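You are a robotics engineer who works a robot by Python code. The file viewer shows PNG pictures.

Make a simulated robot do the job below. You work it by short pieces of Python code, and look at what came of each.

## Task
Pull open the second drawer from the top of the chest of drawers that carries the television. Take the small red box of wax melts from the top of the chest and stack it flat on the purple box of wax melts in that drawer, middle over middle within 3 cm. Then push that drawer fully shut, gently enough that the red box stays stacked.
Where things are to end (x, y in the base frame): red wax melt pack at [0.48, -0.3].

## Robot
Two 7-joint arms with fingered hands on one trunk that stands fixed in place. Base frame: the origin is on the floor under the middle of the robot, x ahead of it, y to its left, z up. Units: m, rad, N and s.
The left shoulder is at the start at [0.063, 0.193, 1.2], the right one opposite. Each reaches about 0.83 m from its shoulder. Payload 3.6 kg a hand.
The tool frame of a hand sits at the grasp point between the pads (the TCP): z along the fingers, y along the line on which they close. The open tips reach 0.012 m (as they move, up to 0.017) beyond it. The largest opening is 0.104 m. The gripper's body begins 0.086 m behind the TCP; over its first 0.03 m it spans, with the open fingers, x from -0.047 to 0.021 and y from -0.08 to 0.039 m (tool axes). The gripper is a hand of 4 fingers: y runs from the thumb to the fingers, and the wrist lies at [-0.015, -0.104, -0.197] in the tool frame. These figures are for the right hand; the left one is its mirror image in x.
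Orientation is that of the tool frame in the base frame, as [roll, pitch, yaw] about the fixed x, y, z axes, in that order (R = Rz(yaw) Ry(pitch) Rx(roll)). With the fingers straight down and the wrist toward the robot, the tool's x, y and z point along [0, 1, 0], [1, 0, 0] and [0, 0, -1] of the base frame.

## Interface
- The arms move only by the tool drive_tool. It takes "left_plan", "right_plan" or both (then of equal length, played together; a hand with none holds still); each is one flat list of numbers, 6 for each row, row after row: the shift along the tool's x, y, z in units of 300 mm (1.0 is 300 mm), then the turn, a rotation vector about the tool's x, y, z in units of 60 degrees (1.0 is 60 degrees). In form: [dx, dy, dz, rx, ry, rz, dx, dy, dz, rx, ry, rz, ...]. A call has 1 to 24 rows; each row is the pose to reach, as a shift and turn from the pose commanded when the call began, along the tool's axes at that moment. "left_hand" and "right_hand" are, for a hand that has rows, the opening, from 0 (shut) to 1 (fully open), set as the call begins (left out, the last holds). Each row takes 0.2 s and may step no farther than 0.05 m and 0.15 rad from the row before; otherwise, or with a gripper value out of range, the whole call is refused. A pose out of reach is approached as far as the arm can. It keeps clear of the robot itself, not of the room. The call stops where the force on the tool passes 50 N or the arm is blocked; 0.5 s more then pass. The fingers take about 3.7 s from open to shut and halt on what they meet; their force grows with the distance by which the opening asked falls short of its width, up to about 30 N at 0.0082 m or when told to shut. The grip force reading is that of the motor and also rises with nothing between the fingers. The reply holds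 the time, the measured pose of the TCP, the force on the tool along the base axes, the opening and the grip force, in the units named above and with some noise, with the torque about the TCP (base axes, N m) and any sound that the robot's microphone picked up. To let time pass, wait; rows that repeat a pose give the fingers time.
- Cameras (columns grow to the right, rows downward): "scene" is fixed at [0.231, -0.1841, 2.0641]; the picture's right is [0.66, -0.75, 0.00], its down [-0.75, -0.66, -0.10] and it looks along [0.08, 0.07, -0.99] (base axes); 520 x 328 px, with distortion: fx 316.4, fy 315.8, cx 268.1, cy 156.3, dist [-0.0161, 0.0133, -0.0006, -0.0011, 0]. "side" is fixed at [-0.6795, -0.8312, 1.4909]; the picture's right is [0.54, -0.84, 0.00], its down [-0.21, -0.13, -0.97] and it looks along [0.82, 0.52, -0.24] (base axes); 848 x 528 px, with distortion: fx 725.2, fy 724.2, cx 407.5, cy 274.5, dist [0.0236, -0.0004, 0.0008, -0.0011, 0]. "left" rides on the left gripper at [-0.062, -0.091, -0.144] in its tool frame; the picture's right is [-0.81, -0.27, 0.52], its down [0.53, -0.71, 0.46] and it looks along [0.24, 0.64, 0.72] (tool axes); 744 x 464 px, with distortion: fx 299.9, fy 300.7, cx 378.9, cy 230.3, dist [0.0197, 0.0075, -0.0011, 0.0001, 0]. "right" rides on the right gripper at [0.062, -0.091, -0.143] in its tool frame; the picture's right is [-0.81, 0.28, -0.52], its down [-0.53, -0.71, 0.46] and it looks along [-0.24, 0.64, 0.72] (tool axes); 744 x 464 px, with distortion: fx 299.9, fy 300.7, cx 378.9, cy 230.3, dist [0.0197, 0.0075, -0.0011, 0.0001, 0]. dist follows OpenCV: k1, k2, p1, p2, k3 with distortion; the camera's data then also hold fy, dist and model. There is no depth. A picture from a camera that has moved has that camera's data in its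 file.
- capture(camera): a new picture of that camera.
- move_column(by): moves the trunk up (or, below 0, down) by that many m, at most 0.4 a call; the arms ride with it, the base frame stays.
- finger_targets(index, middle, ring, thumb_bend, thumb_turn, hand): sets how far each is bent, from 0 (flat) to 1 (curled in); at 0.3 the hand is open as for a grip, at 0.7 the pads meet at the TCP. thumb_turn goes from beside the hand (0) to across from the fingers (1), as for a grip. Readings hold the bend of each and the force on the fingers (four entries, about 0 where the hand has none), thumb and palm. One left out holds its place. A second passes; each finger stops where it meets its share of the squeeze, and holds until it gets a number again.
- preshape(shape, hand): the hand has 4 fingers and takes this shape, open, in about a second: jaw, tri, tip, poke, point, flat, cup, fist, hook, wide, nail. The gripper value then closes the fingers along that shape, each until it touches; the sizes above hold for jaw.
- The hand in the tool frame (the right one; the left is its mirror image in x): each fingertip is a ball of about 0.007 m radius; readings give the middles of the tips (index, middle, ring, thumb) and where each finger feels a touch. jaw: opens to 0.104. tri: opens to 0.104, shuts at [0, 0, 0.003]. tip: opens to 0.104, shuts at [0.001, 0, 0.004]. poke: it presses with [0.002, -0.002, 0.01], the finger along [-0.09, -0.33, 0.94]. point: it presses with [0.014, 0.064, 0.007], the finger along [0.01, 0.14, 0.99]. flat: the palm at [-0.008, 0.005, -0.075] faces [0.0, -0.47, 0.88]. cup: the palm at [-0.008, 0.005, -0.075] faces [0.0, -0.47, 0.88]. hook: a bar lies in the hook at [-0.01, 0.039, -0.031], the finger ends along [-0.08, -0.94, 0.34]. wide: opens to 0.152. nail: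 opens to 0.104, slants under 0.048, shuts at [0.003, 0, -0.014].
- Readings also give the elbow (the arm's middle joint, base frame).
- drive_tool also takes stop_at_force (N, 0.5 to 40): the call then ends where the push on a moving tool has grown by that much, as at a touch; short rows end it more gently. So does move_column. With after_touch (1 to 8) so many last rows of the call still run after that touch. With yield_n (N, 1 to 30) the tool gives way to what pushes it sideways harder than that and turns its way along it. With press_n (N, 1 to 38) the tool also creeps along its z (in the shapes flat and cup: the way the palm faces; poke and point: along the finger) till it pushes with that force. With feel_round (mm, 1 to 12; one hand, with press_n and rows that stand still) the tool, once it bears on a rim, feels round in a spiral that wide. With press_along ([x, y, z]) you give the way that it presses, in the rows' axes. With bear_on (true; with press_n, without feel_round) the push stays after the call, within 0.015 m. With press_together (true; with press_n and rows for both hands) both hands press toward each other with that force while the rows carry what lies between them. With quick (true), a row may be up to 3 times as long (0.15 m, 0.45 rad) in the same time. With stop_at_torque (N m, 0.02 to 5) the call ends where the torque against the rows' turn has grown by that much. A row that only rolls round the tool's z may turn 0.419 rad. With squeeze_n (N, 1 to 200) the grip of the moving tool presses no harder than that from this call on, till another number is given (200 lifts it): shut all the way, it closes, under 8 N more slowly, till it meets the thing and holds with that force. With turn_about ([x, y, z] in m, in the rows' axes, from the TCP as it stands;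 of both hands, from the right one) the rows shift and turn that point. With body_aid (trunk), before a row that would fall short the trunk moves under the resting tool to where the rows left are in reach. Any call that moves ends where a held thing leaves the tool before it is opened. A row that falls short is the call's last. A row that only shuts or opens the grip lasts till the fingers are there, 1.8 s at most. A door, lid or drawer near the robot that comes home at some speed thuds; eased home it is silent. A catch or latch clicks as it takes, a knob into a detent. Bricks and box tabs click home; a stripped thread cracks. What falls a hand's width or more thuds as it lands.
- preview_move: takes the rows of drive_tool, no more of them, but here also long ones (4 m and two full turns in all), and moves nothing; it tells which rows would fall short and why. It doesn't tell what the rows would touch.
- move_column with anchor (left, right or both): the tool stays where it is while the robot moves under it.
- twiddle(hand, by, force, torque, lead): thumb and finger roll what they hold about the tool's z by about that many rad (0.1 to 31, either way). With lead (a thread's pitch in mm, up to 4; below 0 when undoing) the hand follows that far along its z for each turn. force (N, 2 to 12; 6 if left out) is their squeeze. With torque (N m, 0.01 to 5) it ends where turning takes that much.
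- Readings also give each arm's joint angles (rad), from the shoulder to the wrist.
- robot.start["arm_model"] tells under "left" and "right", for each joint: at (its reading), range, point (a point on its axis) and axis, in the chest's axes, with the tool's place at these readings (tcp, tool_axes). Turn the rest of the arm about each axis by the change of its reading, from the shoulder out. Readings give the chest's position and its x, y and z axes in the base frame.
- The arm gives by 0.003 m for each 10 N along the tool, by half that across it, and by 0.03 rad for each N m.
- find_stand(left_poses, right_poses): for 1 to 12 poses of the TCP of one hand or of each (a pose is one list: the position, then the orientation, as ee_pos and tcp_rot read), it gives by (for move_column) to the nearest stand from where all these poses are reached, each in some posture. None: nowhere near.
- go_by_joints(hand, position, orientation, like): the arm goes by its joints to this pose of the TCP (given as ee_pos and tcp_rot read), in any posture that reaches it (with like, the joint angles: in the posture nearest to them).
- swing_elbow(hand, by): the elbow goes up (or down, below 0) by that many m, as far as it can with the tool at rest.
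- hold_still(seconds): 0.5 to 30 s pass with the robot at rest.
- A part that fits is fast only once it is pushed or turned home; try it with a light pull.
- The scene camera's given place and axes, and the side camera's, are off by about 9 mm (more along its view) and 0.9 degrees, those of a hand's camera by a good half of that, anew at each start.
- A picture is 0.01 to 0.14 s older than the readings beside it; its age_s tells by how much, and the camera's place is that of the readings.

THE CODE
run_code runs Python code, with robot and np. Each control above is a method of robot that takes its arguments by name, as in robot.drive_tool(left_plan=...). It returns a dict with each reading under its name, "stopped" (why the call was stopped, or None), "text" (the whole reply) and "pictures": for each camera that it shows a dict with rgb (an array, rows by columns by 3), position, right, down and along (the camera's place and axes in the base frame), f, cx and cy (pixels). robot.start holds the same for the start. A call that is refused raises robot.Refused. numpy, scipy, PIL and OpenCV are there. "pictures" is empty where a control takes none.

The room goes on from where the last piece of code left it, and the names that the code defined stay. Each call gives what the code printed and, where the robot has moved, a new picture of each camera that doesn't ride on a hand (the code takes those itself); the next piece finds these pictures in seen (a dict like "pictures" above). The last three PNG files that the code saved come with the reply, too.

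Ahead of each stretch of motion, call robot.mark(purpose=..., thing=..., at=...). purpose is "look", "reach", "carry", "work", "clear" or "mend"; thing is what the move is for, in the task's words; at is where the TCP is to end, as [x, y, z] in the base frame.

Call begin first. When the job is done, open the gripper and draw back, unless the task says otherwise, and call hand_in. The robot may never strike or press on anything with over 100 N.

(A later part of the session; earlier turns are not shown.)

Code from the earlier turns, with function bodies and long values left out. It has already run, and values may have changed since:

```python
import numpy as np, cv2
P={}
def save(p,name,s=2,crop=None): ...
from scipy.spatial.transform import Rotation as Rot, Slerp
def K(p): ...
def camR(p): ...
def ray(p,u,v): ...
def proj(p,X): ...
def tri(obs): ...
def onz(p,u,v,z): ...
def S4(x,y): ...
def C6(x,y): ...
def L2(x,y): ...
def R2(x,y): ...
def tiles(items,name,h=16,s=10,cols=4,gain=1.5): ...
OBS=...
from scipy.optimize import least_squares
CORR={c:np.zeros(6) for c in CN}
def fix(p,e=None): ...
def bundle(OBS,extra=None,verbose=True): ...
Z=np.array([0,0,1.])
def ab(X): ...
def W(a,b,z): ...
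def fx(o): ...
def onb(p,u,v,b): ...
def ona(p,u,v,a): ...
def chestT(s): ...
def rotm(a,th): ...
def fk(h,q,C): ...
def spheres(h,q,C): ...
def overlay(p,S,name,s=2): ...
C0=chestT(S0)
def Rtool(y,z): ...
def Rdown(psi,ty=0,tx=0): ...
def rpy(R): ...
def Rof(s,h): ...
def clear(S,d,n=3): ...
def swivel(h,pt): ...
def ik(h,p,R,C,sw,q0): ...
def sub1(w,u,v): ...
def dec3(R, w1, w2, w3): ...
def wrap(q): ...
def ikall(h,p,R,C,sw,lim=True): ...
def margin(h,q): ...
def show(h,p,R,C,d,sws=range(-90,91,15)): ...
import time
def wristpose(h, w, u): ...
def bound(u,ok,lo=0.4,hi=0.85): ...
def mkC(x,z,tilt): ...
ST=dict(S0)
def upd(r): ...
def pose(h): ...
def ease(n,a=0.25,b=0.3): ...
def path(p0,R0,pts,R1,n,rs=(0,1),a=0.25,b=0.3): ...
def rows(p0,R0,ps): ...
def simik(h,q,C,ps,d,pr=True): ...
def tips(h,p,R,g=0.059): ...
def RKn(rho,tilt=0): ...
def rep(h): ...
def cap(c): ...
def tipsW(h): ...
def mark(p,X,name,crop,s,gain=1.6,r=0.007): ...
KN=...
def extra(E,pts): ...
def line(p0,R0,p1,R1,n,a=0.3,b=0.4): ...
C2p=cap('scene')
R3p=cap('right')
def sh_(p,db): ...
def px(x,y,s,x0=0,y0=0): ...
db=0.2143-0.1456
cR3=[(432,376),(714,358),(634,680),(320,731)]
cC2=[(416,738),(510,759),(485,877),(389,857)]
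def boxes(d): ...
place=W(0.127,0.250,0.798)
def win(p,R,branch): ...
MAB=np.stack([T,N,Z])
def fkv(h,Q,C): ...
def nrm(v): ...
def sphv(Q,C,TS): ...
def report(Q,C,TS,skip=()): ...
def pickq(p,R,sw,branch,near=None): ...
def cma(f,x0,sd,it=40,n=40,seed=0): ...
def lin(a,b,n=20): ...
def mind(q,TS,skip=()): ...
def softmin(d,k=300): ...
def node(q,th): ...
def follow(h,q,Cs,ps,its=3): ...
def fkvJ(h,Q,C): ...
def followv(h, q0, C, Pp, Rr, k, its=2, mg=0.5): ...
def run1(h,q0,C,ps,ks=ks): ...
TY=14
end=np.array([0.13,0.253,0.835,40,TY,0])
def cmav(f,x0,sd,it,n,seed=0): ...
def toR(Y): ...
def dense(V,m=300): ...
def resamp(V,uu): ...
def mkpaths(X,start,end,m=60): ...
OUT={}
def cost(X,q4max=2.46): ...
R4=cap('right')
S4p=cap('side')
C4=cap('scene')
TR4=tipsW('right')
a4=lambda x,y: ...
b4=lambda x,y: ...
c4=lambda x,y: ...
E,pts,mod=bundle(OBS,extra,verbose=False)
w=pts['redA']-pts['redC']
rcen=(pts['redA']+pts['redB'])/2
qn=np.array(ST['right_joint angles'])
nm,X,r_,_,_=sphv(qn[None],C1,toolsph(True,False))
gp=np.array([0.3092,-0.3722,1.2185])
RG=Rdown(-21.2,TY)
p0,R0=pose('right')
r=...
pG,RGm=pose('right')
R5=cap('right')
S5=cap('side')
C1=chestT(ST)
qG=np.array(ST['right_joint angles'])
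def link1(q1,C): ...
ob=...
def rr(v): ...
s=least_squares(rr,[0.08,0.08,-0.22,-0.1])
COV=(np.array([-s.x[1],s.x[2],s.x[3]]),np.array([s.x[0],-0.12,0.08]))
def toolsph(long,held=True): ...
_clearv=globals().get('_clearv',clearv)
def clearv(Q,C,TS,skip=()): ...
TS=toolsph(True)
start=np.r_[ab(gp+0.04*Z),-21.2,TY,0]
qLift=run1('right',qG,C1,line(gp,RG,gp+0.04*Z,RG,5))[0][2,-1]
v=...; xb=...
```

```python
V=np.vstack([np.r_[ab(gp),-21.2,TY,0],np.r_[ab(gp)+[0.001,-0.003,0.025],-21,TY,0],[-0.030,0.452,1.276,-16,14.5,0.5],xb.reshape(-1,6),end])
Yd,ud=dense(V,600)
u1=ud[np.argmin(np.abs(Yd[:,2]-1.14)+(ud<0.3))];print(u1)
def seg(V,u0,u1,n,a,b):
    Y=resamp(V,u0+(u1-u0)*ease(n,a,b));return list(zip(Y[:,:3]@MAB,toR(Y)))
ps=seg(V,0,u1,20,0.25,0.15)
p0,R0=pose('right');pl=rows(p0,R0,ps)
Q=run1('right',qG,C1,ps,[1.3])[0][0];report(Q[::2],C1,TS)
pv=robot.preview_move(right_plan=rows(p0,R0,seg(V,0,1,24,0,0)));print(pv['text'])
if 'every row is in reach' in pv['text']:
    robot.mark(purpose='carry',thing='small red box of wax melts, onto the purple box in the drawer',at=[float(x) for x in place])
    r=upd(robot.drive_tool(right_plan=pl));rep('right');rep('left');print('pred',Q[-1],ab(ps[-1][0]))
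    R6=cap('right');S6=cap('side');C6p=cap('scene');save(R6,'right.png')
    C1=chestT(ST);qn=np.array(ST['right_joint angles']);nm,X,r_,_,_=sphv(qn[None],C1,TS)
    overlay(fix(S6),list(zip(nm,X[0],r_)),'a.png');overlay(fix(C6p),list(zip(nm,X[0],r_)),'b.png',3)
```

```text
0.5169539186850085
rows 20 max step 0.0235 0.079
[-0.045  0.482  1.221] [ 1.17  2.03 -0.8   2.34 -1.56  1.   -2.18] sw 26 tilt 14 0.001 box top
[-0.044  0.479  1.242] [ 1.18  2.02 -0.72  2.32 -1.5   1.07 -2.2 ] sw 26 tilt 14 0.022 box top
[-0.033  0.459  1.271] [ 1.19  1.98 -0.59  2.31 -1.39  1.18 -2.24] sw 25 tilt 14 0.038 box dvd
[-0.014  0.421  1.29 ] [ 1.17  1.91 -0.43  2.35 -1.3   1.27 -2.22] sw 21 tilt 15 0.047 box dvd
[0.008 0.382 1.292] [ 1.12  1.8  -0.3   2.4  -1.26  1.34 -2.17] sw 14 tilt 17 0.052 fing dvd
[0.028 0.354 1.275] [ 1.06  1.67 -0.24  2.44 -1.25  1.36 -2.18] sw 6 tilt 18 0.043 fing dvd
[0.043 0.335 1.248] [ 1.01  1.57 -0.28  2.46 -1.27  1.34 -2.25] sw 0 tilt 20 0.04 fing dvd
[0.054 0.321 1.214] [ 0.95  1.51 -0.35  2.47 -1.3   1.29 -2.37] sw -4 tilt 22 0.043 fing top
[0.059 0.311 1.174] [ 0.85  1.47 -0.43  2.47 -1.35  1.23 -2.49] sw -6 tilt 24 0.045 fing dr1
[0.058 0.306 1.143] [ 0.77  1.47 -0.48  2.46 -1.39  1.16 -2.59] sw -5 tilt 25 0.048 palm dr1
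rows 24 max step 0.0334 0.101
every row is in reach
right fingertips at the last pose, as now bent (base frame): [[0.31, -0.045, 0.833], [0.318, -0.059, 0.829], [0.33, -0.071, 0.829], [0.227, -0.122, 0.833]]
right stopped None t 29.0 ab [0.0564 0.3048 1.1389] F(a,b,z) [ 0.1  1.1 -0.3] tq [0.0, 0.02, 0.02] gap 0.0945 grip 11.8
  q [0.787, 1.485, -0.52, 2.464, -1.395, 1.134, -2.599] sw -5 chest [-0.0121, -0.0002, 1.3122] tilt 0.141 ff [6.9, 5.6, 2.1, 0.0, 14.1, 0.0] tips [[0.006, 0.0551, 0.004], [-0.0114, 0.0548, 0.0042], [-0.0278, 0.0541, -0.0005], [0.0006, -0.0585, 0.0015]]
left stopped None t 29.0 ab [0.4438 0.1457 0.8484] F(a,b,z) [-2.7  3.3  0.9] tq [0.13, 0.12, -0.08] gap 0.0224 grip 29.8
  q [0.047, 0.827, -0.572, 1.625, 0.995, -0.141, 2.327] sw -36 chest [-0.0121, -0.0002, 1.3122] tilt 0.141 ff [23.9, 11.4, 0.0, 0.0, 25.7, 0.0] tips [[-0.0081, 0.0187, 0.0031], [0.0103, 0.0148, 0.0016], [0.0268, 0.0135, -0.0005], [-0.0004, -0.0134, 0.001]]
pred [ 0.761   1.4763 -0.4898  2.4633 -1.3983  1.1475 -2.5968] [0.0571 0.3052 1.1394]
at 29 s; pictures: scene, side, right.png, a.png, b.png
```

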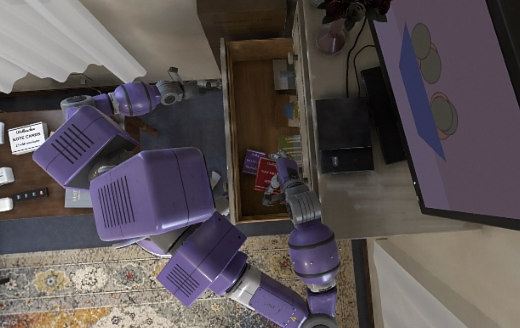

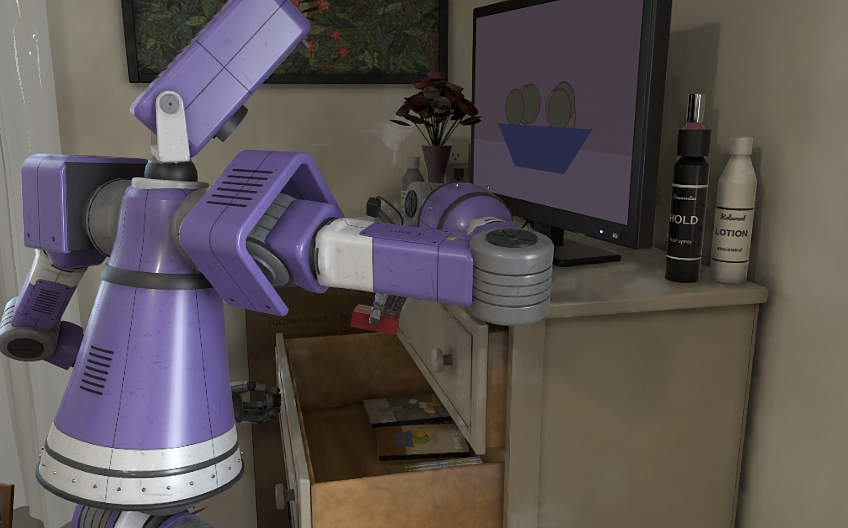

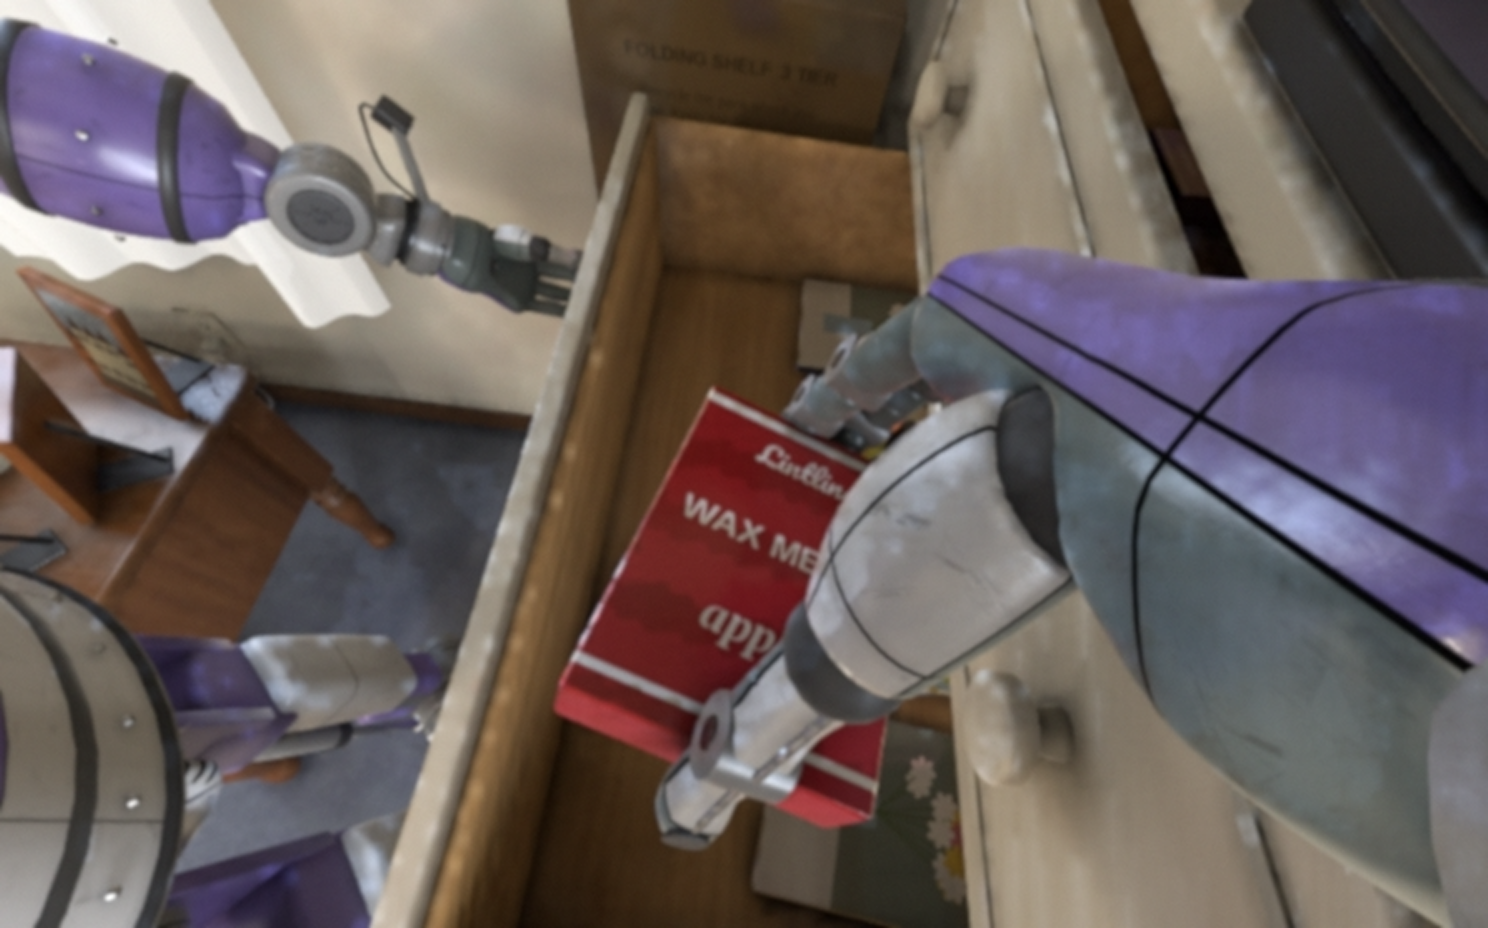

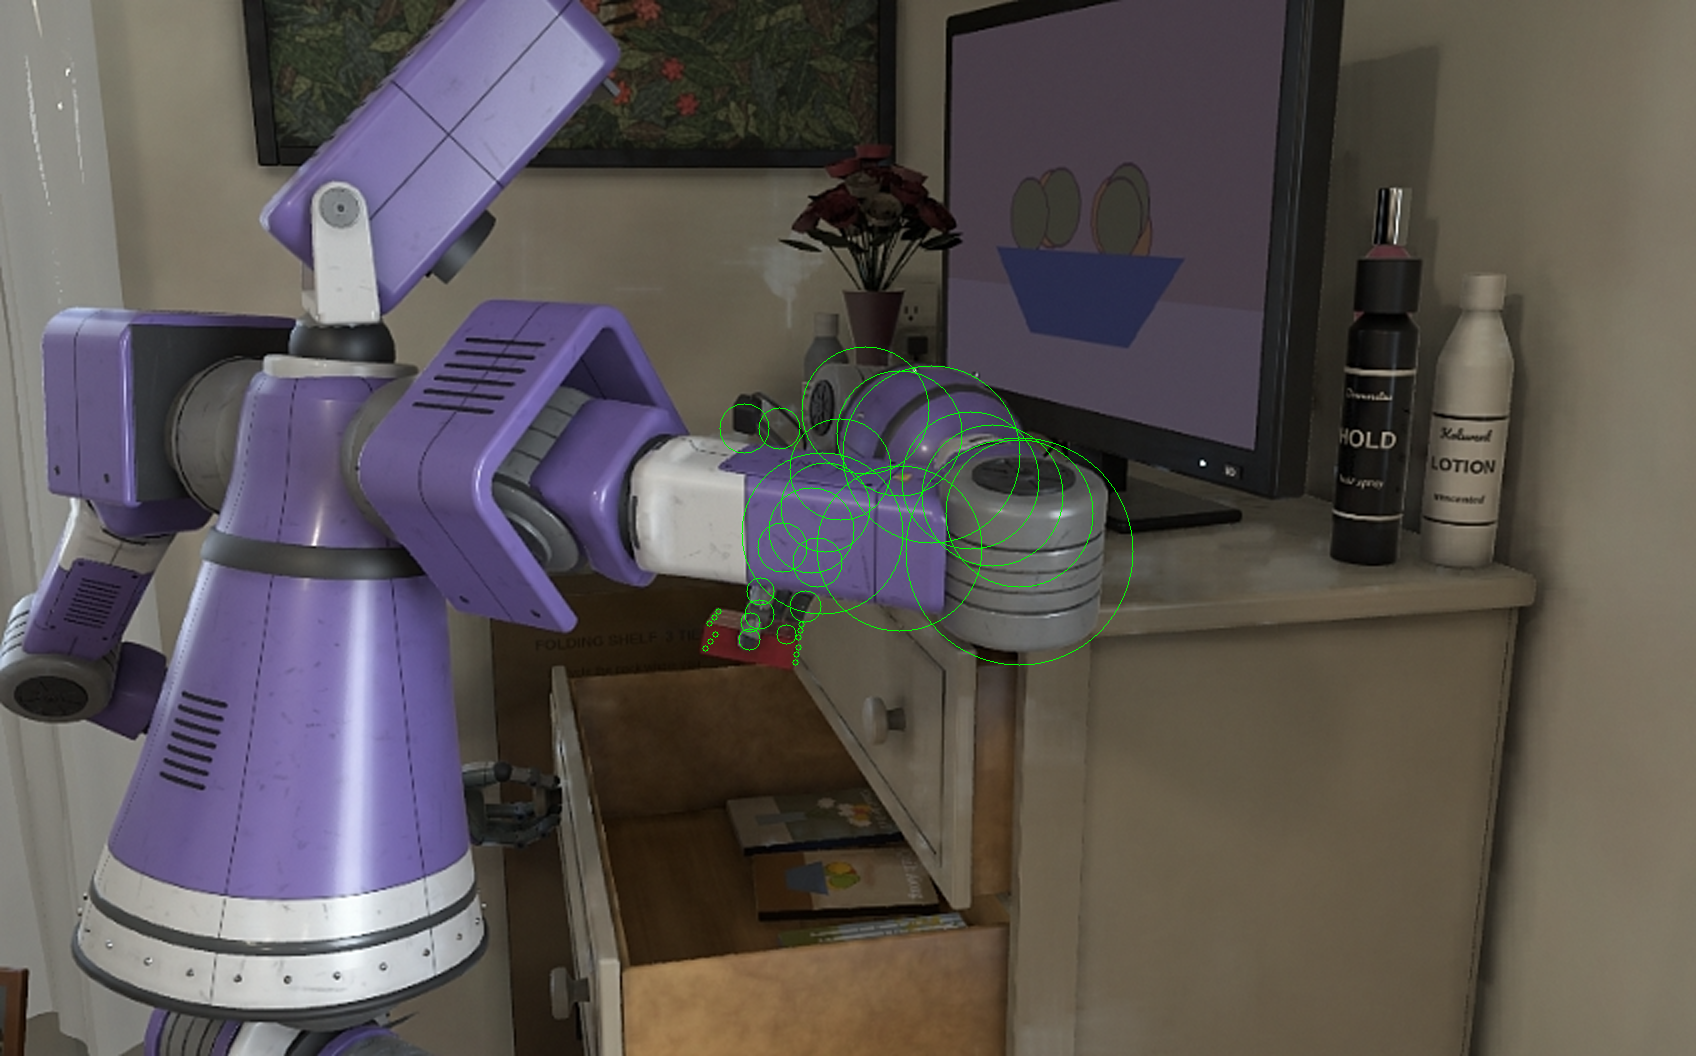

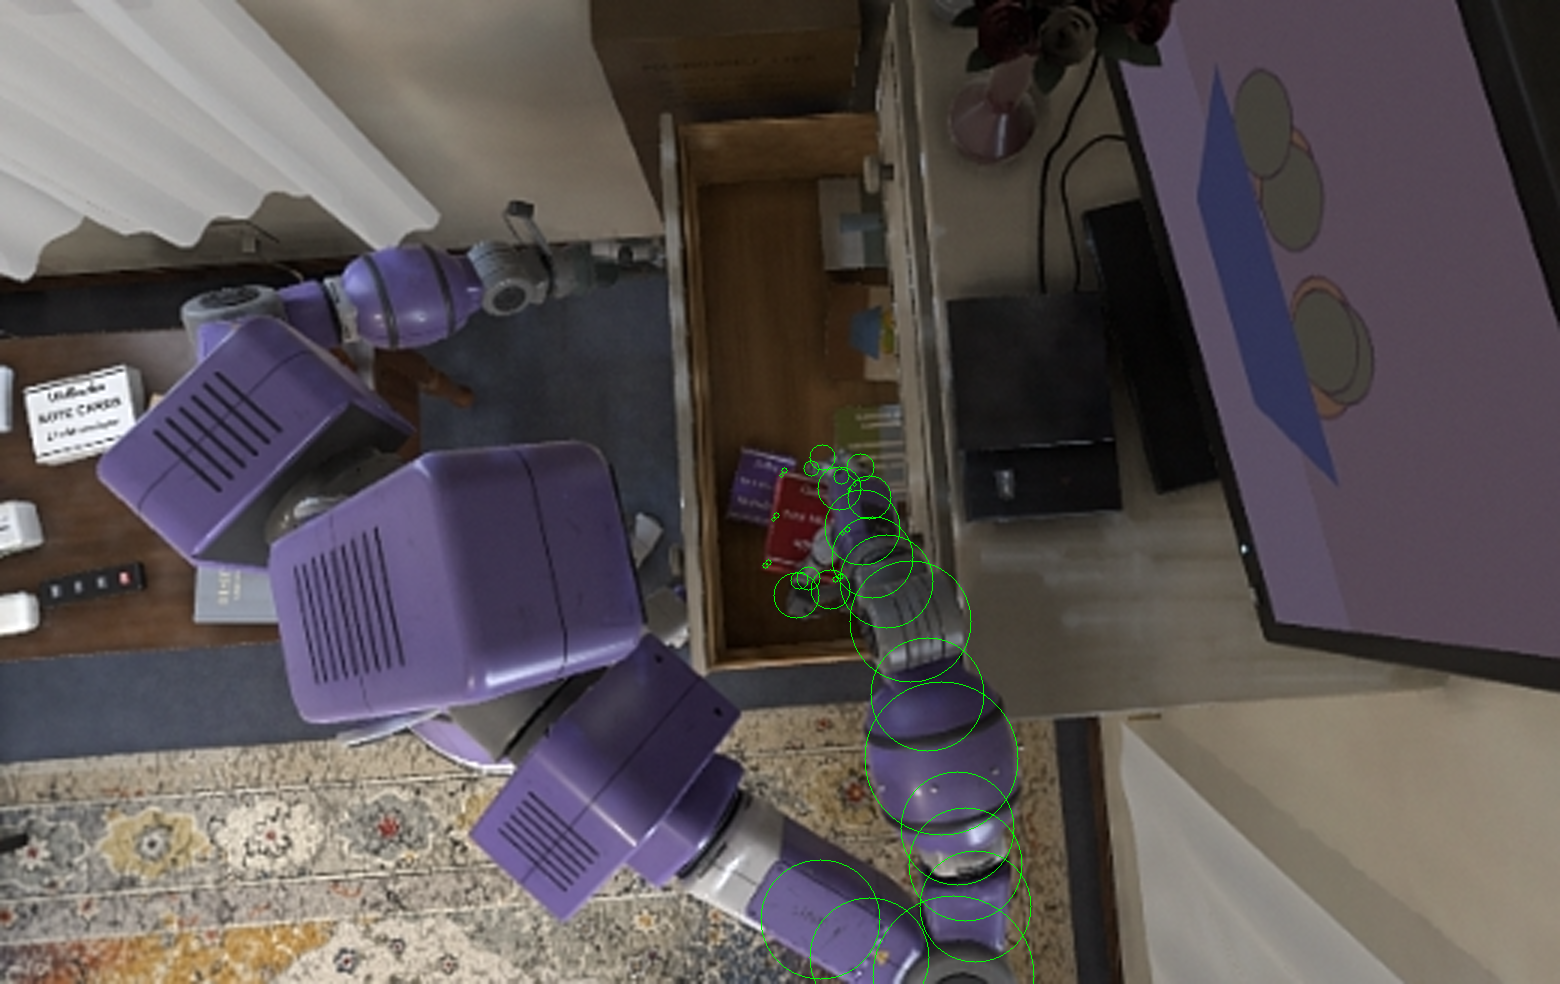

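```python
cs=[]
for nm_,pp,cc,a in (('R',fix(R3p),cR3,(5,0,280)),('C',sh_(C2p,db),cC2,(5,180,0))):
    Qp=np.array([onz(pp,*px(*c,*a),0.78) for c in cc]);print(nm_,ab(Qp.mean(0)));cs.append(Qp)
PUR=(cs[0]+cs[1])/2;print(ab(PUR.mean(0)))
V[-1]=[0.124,0.250,0.822,39,TY,0]
Yd,ud=dense(V,600);u1=ud[np.argmin(np.abs(Yd[:,2]-1.139)+(ud<0.3))]
ps=seg(V,u1,1,24,0.2,0.25)
p0,R0=pose('right');pl=rows(p0,R0,ps)
Qs=run1('right',ST['right_joint angles'],C1,ps,[0,1.3,3])[0];report(Qs[1][1::2],C1,TS)
mins=[clearv(q,C1,TS)[0].min() for q in Qs];print(mins)
pv=robot.preview_move(right_plan=pl);print(pv['text'])
if 'every row is in reach' in pv['text'] and min(mins)>0.015:
    r=upd(robot.drive_tool(right_plan=pl));rep('right');rep('left');print('pred',Qs[1][-1],ab(ps[-1][0]));print([l for l in r['text'].split('\n') if 'sound' in l or 'heard' in l])
    R7=cap('right');S7=cap('side');C7=cap('scene');mark(R7,PUR,'right.png',(0,0,744,464),2,1.2,0.002);mark(C7,PUR,'b.png',(215,110,335,240),8,1.5,0.002)
```

```text
R [0.1234 0.2497 0.78  ]
C [0.125  0.2462 0.78  ]
[0.1242 0.2479 0.78  ]
rows 24 max step 0.021 0.047
[0.056 0.304 1.131] [ 0.77  1.49 -0.53  2.47 -1.41  1.12 -2.62] sw -4 tilt 25 0.045 palm dr1
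[0.049 0.302 1.106] [ 0.69  1.53 -0.58  2.47 -1.44  1.02 -2.68] sw -2 tilt 26 0.045 palm dr1
[0.035 0.299 1.068] [ 0.59  1.61 -0.68  2.47 -1.51  0.85 -2.76] sw 2 tilt 26 0.03 palm k1n
[0.02  0.295 1.03 ] [ 0.49  1.67 -0.8   2.48 -1.63  0.65 -2.81] sw 4 tilt 25 0.021 palm k1n
[0.009 0.287 0.992] [ 0.4   1.67 -0.91  2.48 -1.86  0.48 -2.76] sw 4 tilt 22 0.025 wrist dr1
[0.008 0.275 0.958] [ 0.34  1.61 -1.01  2.46 -2.25  0.39 -2.59] sw 1 tilt 19 0.033 ball top
[0.021 0.264 0.924] [ 0.3   1.48 -1.06  2.41 -2.56  0.4  -2.46] sw -3 tilt 16 0.039 fing sideN
[0.047 0.257 0.892] [ 0.28  1.31 -1.06  2.32 -2.62  0.47 -2.49] sw -7 tilt 15 0.036 box front
[0.076 0.254 0.863] [ 0.31  1.15 -1.07  2.22 -2.6   0.54 -2.57] sw -12 tilt 14 0.032 box front
[0.103 0.251 0.84 ] [ 0.35  1.03 -1.09  2.11 -2.58  0.59 -2.63] sw -14 tilt 14 0.03 box front
[0.119 0.25  0.826] [ 0.39  0.96 -1.11  2.04 -2.57  0.6  -2.65] sw -15 tilt 14 0.029 box front
[0.124 0.25  0.822] [ 0.4   0.94 -1.12  2.02 -2.57  0.6  -2.66] sw -15 tilt 14 0.029 box front
[np.float64(0.020684481008184447), np.float64(0.02068453642563974), np.float64(0.020684608299004776)]
every row is in reach
right fingertips at the last pose, as now bent (base frame): [[0.304, -0.049, 0.819], [0.314, -0.063, 0.815], [0.325, -0.076, 0.815], [0.22, -0.125, 0.82]]
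right stopped None t 34.1 ab [0.1252 0.2513 0.8201] F(a,b,z) [ 0.3 -0.1 -0.9] tq [-0.01, 0.01, 0.01] gap 0.0948 grip 12.0
  q [0.429, 0.942, -1.155, 2.018, -2.578, 0.593, -2.625] sw -14 chest [-0.0119, -0.0001, 1.3122] tilt 0.141 ff [5.8, 5.4, 2.2, 0.0, 13.0, 0.0] tips [[0.006, 0.0551, 0.004], [-0.0114, 0.0548, 0.0042], [-0.0278, 0.0541, -0.0005], [0.0006, -0.0585, 0.0015]]
left stopped None t 34.1 ab [0.4441 0.1459 0.8484] F(a,b,z) [-1.4  4.1  0.7] tq [0.25, 0.01, -0.19] gap 0.0226 grip 30.0
  q [0.049, 0.827, -0.574, 1.625, 0.993, -0.14, 2.323] sw -36 chest [-0.0119, -0.0001, 1.3122] tilt 0.141 ff [26.3, 15.6, 0.0, 0.1, 25.8, 0.0] tips [[-0.0076, 0.0187, 0.0029], [0.0101, 0.0153, 0.0028], [0.0268, 0.0135, -0.0005], [-0.0004, -0.0134, 0.001]]
pred [ 0.3982  0.9354 -1.1186  2.0214 -2.5689  0.6046 -2.6554] [0.124 0.25  0.822]
[]
at 34 s; pictures: scene, side, right.png, b.png
```

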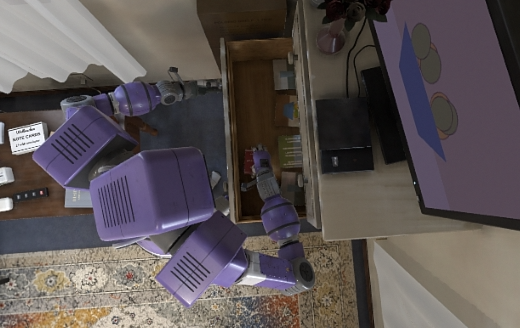

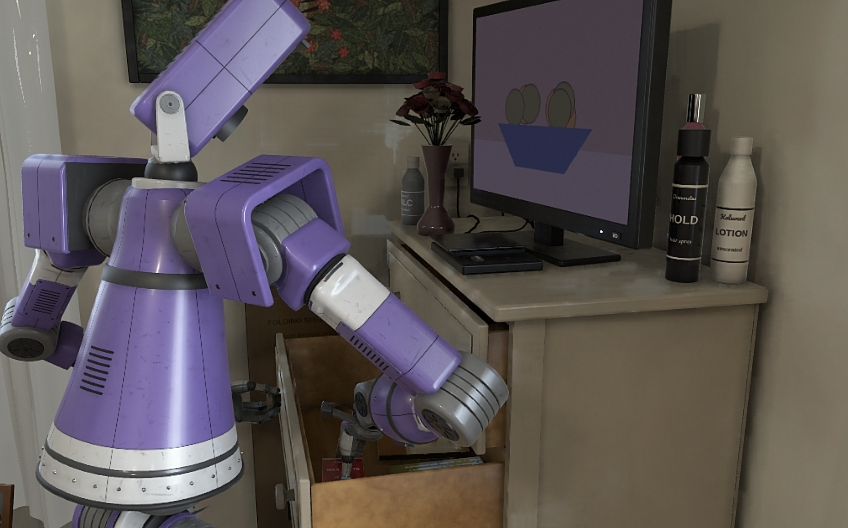

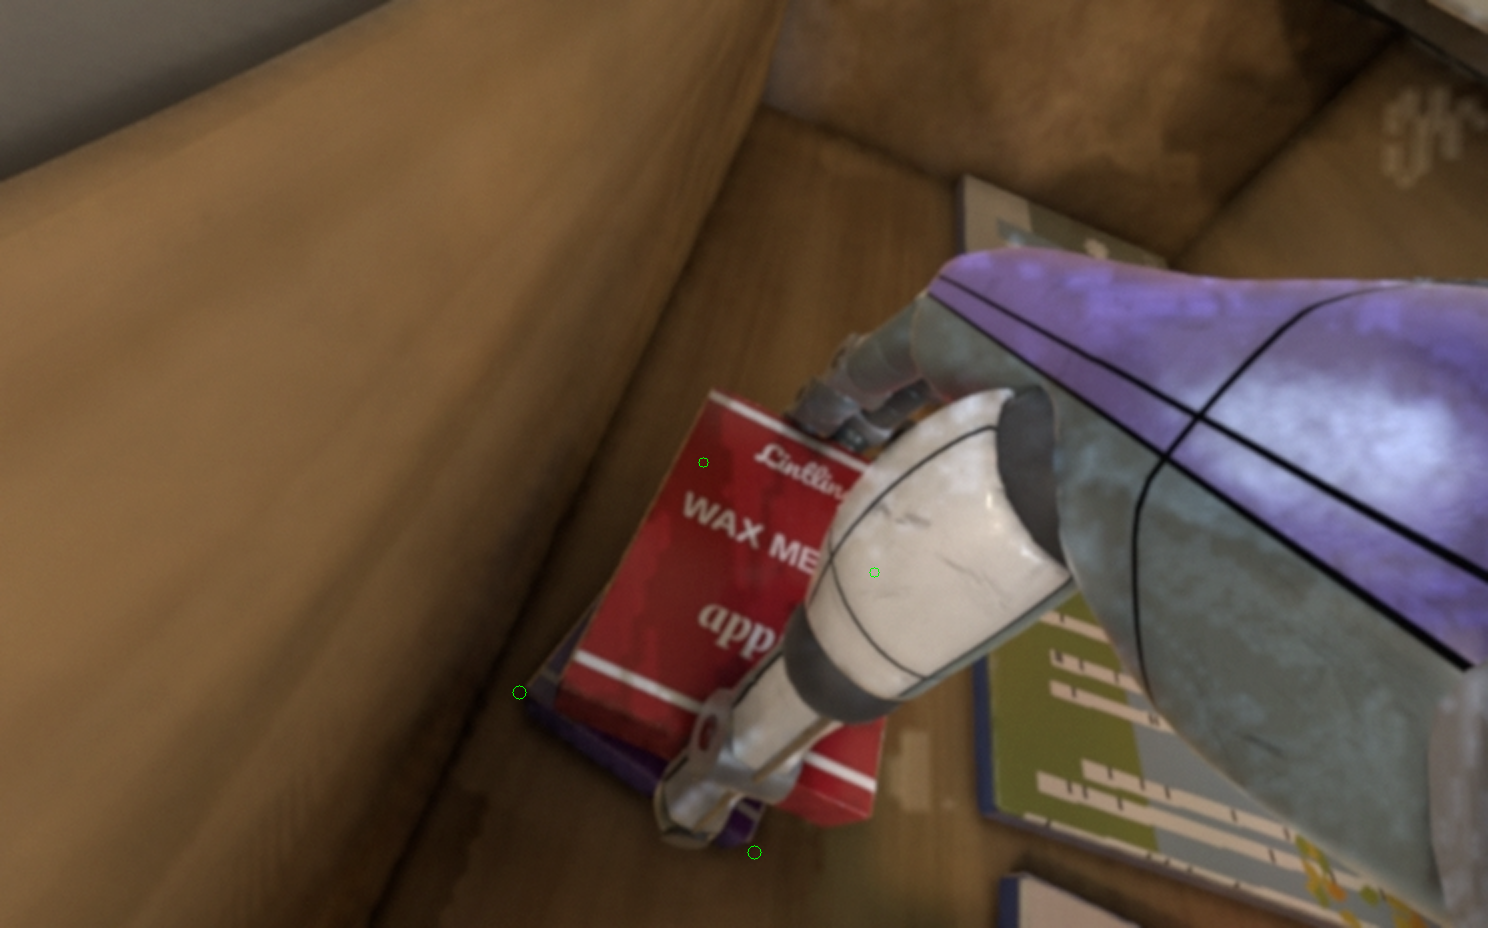

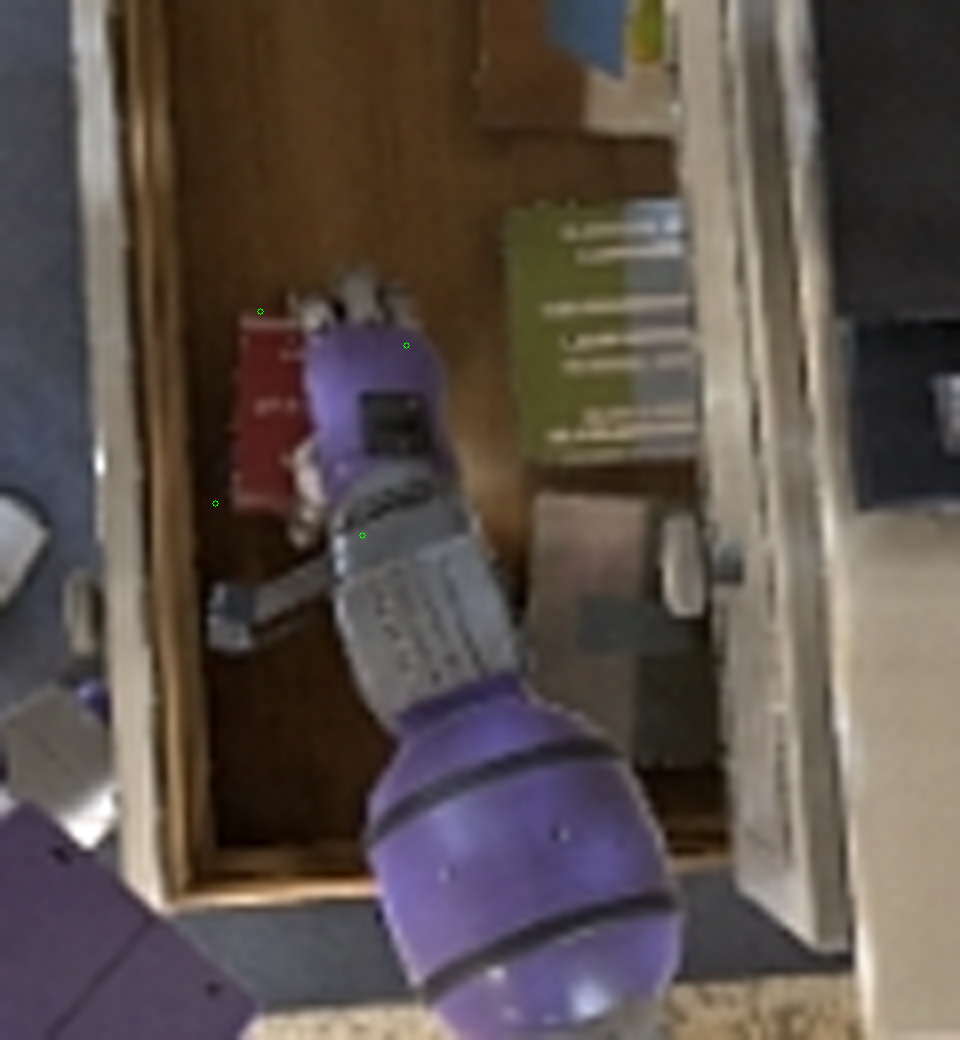

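```python
p0,R0=pose('right');RP=Rdown(39,TY)@RG.T@RGm
tgt=W(0.1255,0.249,0.787)
ps=line(p0,R0,tgt,RP,9,0,0.5)
report(run1('right',ST['right_joint angles'],C1,ps,[1.3])[0][0][-5::2],C1,TS)
robot.mark(purpose='carry',thing='small red box of wax melts, onto the purple box in the drawer',at=[float(x) for x in W(0.1255,0.249,0.797)])
r=upd(robot.drive_tool(right_plan=rows(p0,R0,ps),stop_at_force=3));rep('right');rep('left');print(r.get('right_touch'))
R8=cap('right');S8=cap('side');mark(R8,PUR,'right.png',(200,130,560,464),3,1.4,0.002);save(S8,'side.png',5,(260,320,520,528))
```

```text
[0.125 0.25  0.796] [ 0.41  0.9  -1.17  1.93 -2.6   0.53 -2.65] sw -14 tilt 14 0.016 cam front
[0.125 0.249 0.789] [ 0.41  0.89 -1.18  1.9  -2.61  0.52 -2.65] sw -14 tilt 14 0.014 cam front
[0.125 0.249 0.787] [ 0.41  0.89 -1.18  1.9  -2.61  0.51 -2.65] sw -14 tilt 14 0.014 ball sideN
rows 9 max step 0.0049 0.001
right stopped stopped in row 7 (right hand): the force on the tool changed by as much as was asked; the commanded pose now lies on the row's line, as far along as the tool got t 36.0 ab [0.1247 0.2494 0.798 ] F(a,b,z) [-0.6 -0.6 -1.2] tq [-0.03, 0.01, 0.0] gap 0.0965 grip 11.9
  q [0.412, 0.901, -1.168, 1.941, -2.606, 0.552, -2.641] sw -14 chest [-0.0122, 0.0002, 1.3122] tilt 0.141 ff [6.0, 5.7, 1.7, 0.0, 13.4, 0.0] tips [[0.006, 0.0551, 0.004], [-0.0114, 0.0548, 0.0042], [-0.0278, 0.0541, -0.0005], [0.0006, -0.0585, 0.0015]]
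left stopped stopped in row 7 (right hand): the force on the tool changed by as much as was asked; the commanded pose now lies on the row's line, as far along as the tool got t 36.0 ab [0.4444 0.1459 0.8486] F(a,b,z) [-0.5  1.1 -0.5] tq [0.22, -0.02, -0.14] gap 0.0226 grip 30.3
  q [0.049, 0.826, -0.569, 1.627, 0.986, -0.148, 2.321] sw -36 chest [-0.0122, 0.0002, 1.3122] tilt 0.141 ff [32.8, 17.1, 0.0, 0.0, 25.3, 0.0] tips [[-0.0057, 0.0189, 0.0025], [0.0101, 0.0153, 0.0028], [0.0268, 0.0135, -0.0005], [-0.0004, -0.0134, 0.001]]
[[0.0075, 0.0491, -0.0052], [-0.0109, 0.0494, 0.0036], [-0.0277, 0.0489, 0.0], [0.0014, -0.0496, -0.0047]]
at 36 s; pictures: scene, side, right.png, side.png
```

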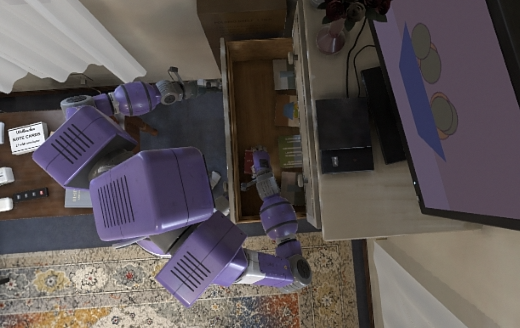

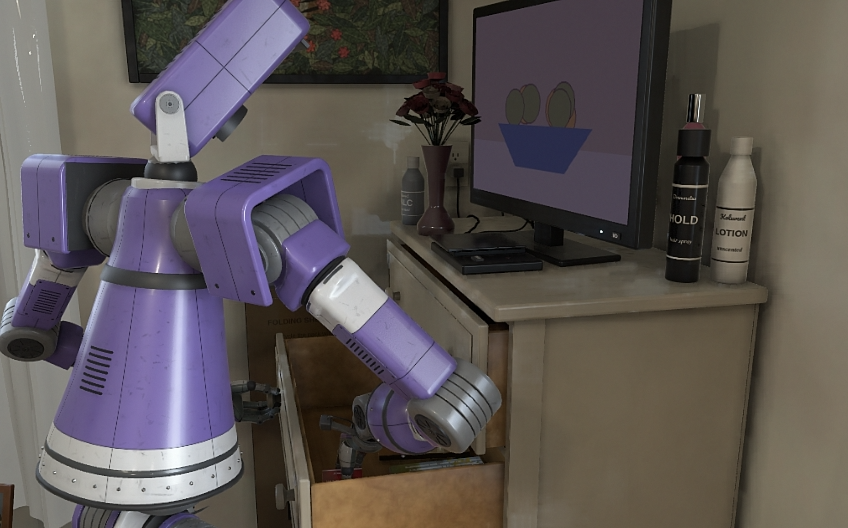

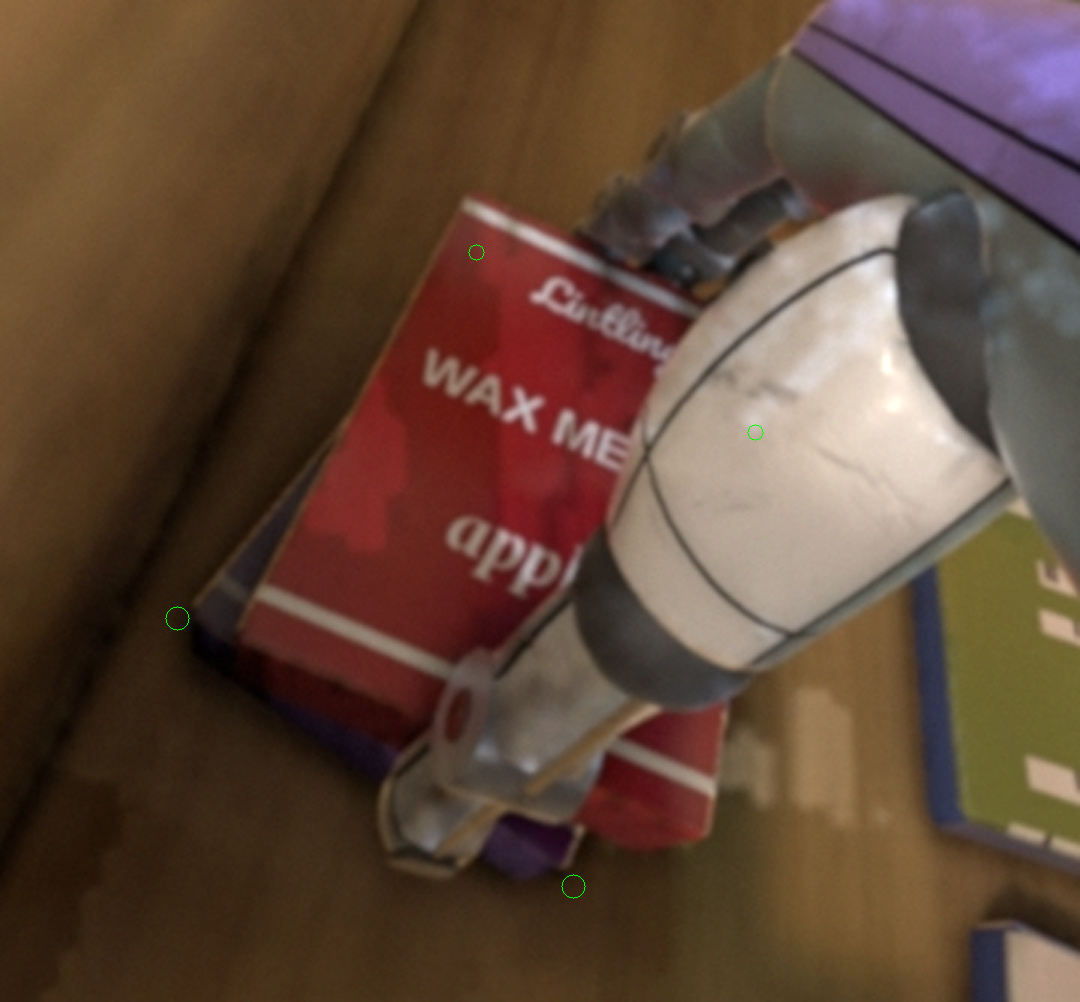

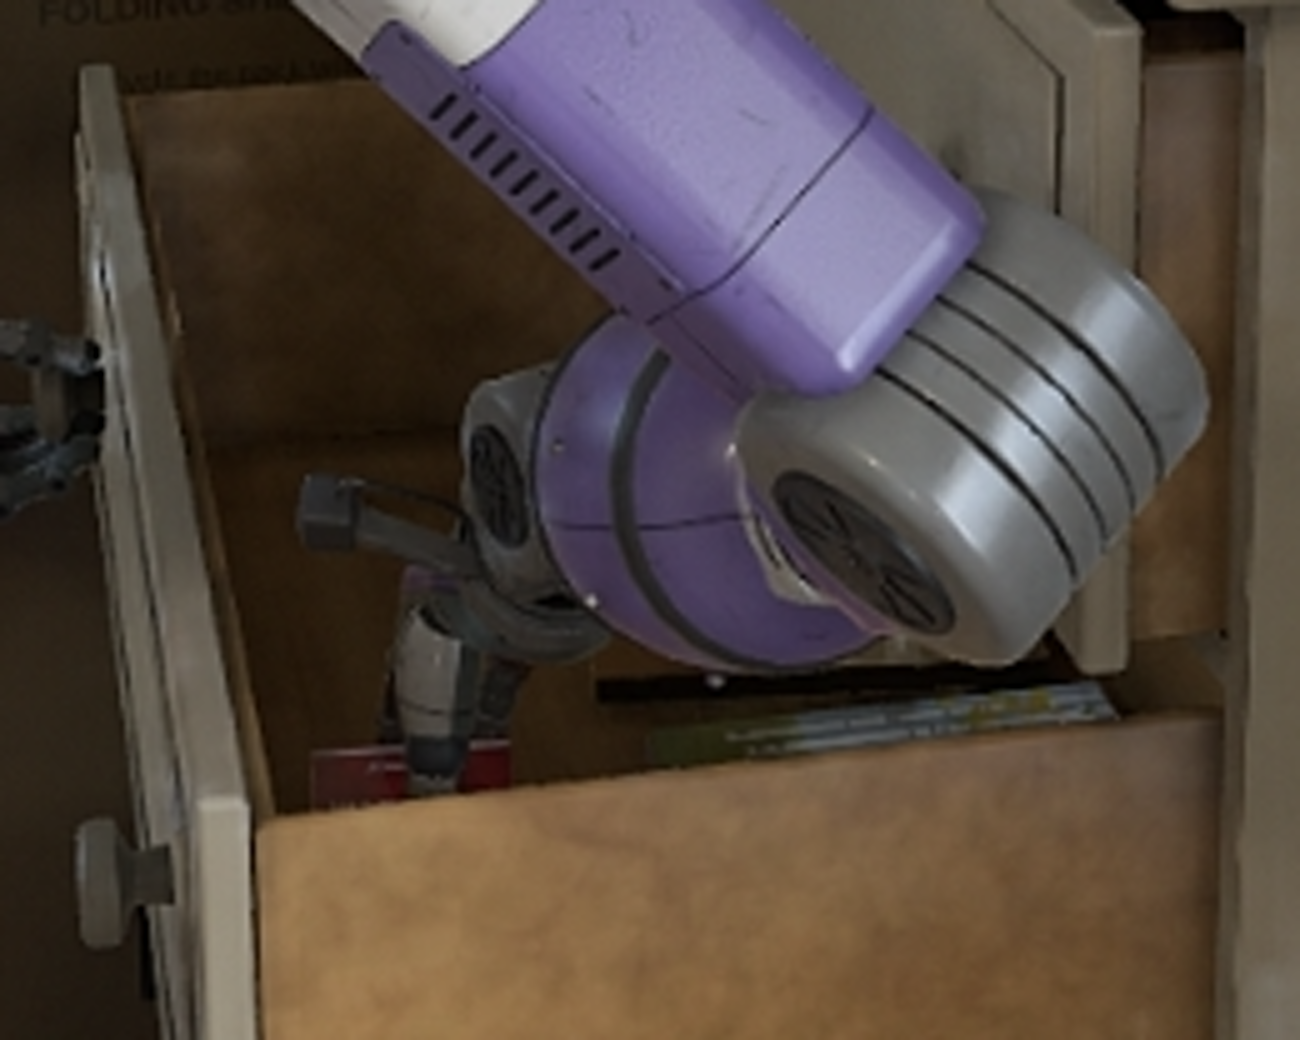

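```python
TSe=[(n_,np.array(v)*[1,1.2 if n_=='fing' else 1,1],r_) for n_,v,r_ in toolsph(True,False)]
VB=np.vstack([[0.1247,0.2494,0.798,39,TY,0],[0.122,0.251,0.826,39,TY,0],[0.088,0.255,0.866,38.5,14.3,0],xb.reshape(-1,6)[:0:-1],[0.062,0.311,1.18,28,22,9]])
robot.mark(purpose='clear',thing='small red box of wax melts',at=[float(x) for x in W(*VB[-1,:3])])
r=upd(robot.drive_tool(right_plan=[0.]*6,right_hand=0.78));rep('right')
ps=seg(VB,0,1,24,0.2,0.15)
p0,R0=pose('right');pl=rows(p0,R0,ps)
Qs=run1('right',ST['right_joint angles'],C1,ps,[0,1.3,3])[0];report(Qs[1][1::2],C1,TSe)
mins=[clearv(q[3:],C1,TSe)[0].min() for q in Qs];print(mins)
pv=robot.preview_move(right_plan=pl);print(pv['text'])
if 'every row is in reach' in pv['text'] and min(mins)>0.015 and ST['right_finger_gap']>0.11:
    r=upd(robot.drive_tool(right_plan=pl));rep('right');rep('left');print('pred',Qs[1][-1],ab(ps[-1][0]));print([l for l in r['text'].split('\n') if 'sound' in l or 'heard' in l])
    R9=cap('right');C9=cap('scene');mark(R9,PUR,'right.png',(230,200,430,400),5,1.3,0.002);mark(C9,PUR,'b.png',(225,130,295,200),12,1.5,0.002)
```

```text
right stopped None t 37.7 ab [0.1245 0.2494 0.7981] F(a,b,z) [ 0.4 -0.4  0.2] tq [-0.02, -0.02, -0.04] gap 0.1138 grip 0.1
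  q [0.412, 0.902, -1.168, 1.941, -2.606, 0.55, -2.641] sw -14 chest [-0.0122, 0.0003, 1.3122] tilt 0.141 ff [0.1, 0.0, 0.0, 0.0, 0.1, 0.0] tips [[0.0068, 0.0642, 0.0008], [-0.0116, 0.0657, -0.0004], [-0.0278, 0.0671, -0.0041], [-0.0004, -0.0673, -0.0015]]
rows 24 max step 0.0231 0.051
[0.125 0.25  0.808] [ 0.42  0.92 -1.17  1.97 -2.59  0.56 -2.64] sw -14 tilt 14 0.021 cam front
[0.118 0.252 0.835] [ 0.43  0.98 -1.15  2.07 -2.57  0.61 -2.61] sw -13 tilt 14 0.032 ball dr1
[0.087 0.255 0.867] [ 0.39  1.13 -1.11  2.21 -2.57  0.59 -2.56] sw -11 tilt 14 0.029 ball dr1
[0.051 0.259 0.896] [ 0.32  1.31 -1.06  2.33 -2.58  0.51 -2.51] sw -8 tilt 15 0.04 ball dr1
[0.02  0.265 0.928] [ 0.27  1.5  -1.02  2.42 -2.53  0.4  -2.47] sw -2 tilt 16 0.027 fing sideN
[0.007 0.278 0.965] [ 0.33  1.64 -0.97  2.46 -2.14  0.4  -2.65] sw 2 tilt 20 0.029 fing sideN
[0.012 0.29  1.004] [ 0.38  1.68 -0.83  2.48 -1.77  0.53 -2.79] sw 5 tilt 23 0.024 wrist dr1
[0.025 0.297 1.046] [ 0.46  1.67 -0.69  2.48 -1.58  0.71 -2.78] sw 5 tilt 25 0.02 palm k1n
[0.041 0.301 1.089] [ 0.56  1.6  -0.55  2.48 -1.47  0.91 -2.71] sw 2 tilt 26 0.041 hbase top
[0.055 0.305 1.133] [ 0.68  1.48 -0.44  2.47 -1.41  1.13 -2.61] sw -5 tilt 25 0.045 palm dr1
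[0.061 0.309 1.169] [ 0.78  1.44 -0.37  2.46 -1.36  1.24 -2.52] sw -8 tilt 24 0.043 fing dr1
[0.062 0.311 1.18 ] [ 0.81  1.44 -0.35  2.46 -1.34  1.25 -2.5 ] sw -8 tilt 24 0.043 fing dr1
[np.float64(0.019989431289677357), np.float64(0.019988555107433203), np.float64(0.019987133665421954)]
every row is in reach
right fingertips at the last pose, as now bent (base frame): [[0.317, -0.142, 1.172], [0.326, -0.155, 1.165], [0.335, -0.17, 1.163], [0.207, -0.209, 1.192]]
right stopped None t 42.8 ab [0.0617 0.3106 1.1808] F(a,b,z) [ 0.4  0.1 -0.1] tq [-0.03, -0.01, -0.01] gap 0.1138 grip 0.0
  q [0.859, 1.459, -0.41, 2.452, -1.328, 1.23, -2.519] sw -6 chest [-0.0122, 0.0003, 1.3122] tilt 0.141 ff [0.0, 0.1, 0.1, 0.0, 0.0, 0.0] tips [[0.0068, 0.0642, 0.0008], [-0.0105, 0.067, -0.0002], [-0.0278, 0.0671, -0.0041], [-0.0004, -0.0673, -0.0015]]
left stopped None t 42.8 ab [0.4443 0.1459 0.8484] F(a,b,z) [-1.2  0.9 -0.1] tq [0.15, 0.12, -0.05] gap 0.0219 grip 29.8
  q [0.047, 0.826, -0.567, 1.627, 0.986, -0.152, 2.325] sw -36 chest [-0.0122, 0.0003, 1.3122] tilt 0.141 ff [30.9, 12.7, 0.0, 0.0, 25.4, 0.1] tips [[-0.0068, 0.0196, 0.0026], [0.0101, 0.0153, 0.0028], [0.0268, 0.0135, -0.0005], [-0.0004, -0.0134, 0.001]]
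pred [ 0.811   1.4416 -0.355   2.4561 -1.3426  1.2524 -2.4993] [0.062 0.311 1.18 ]
[]
at 43 s; pictures: scene, side, right.png, b.png
```

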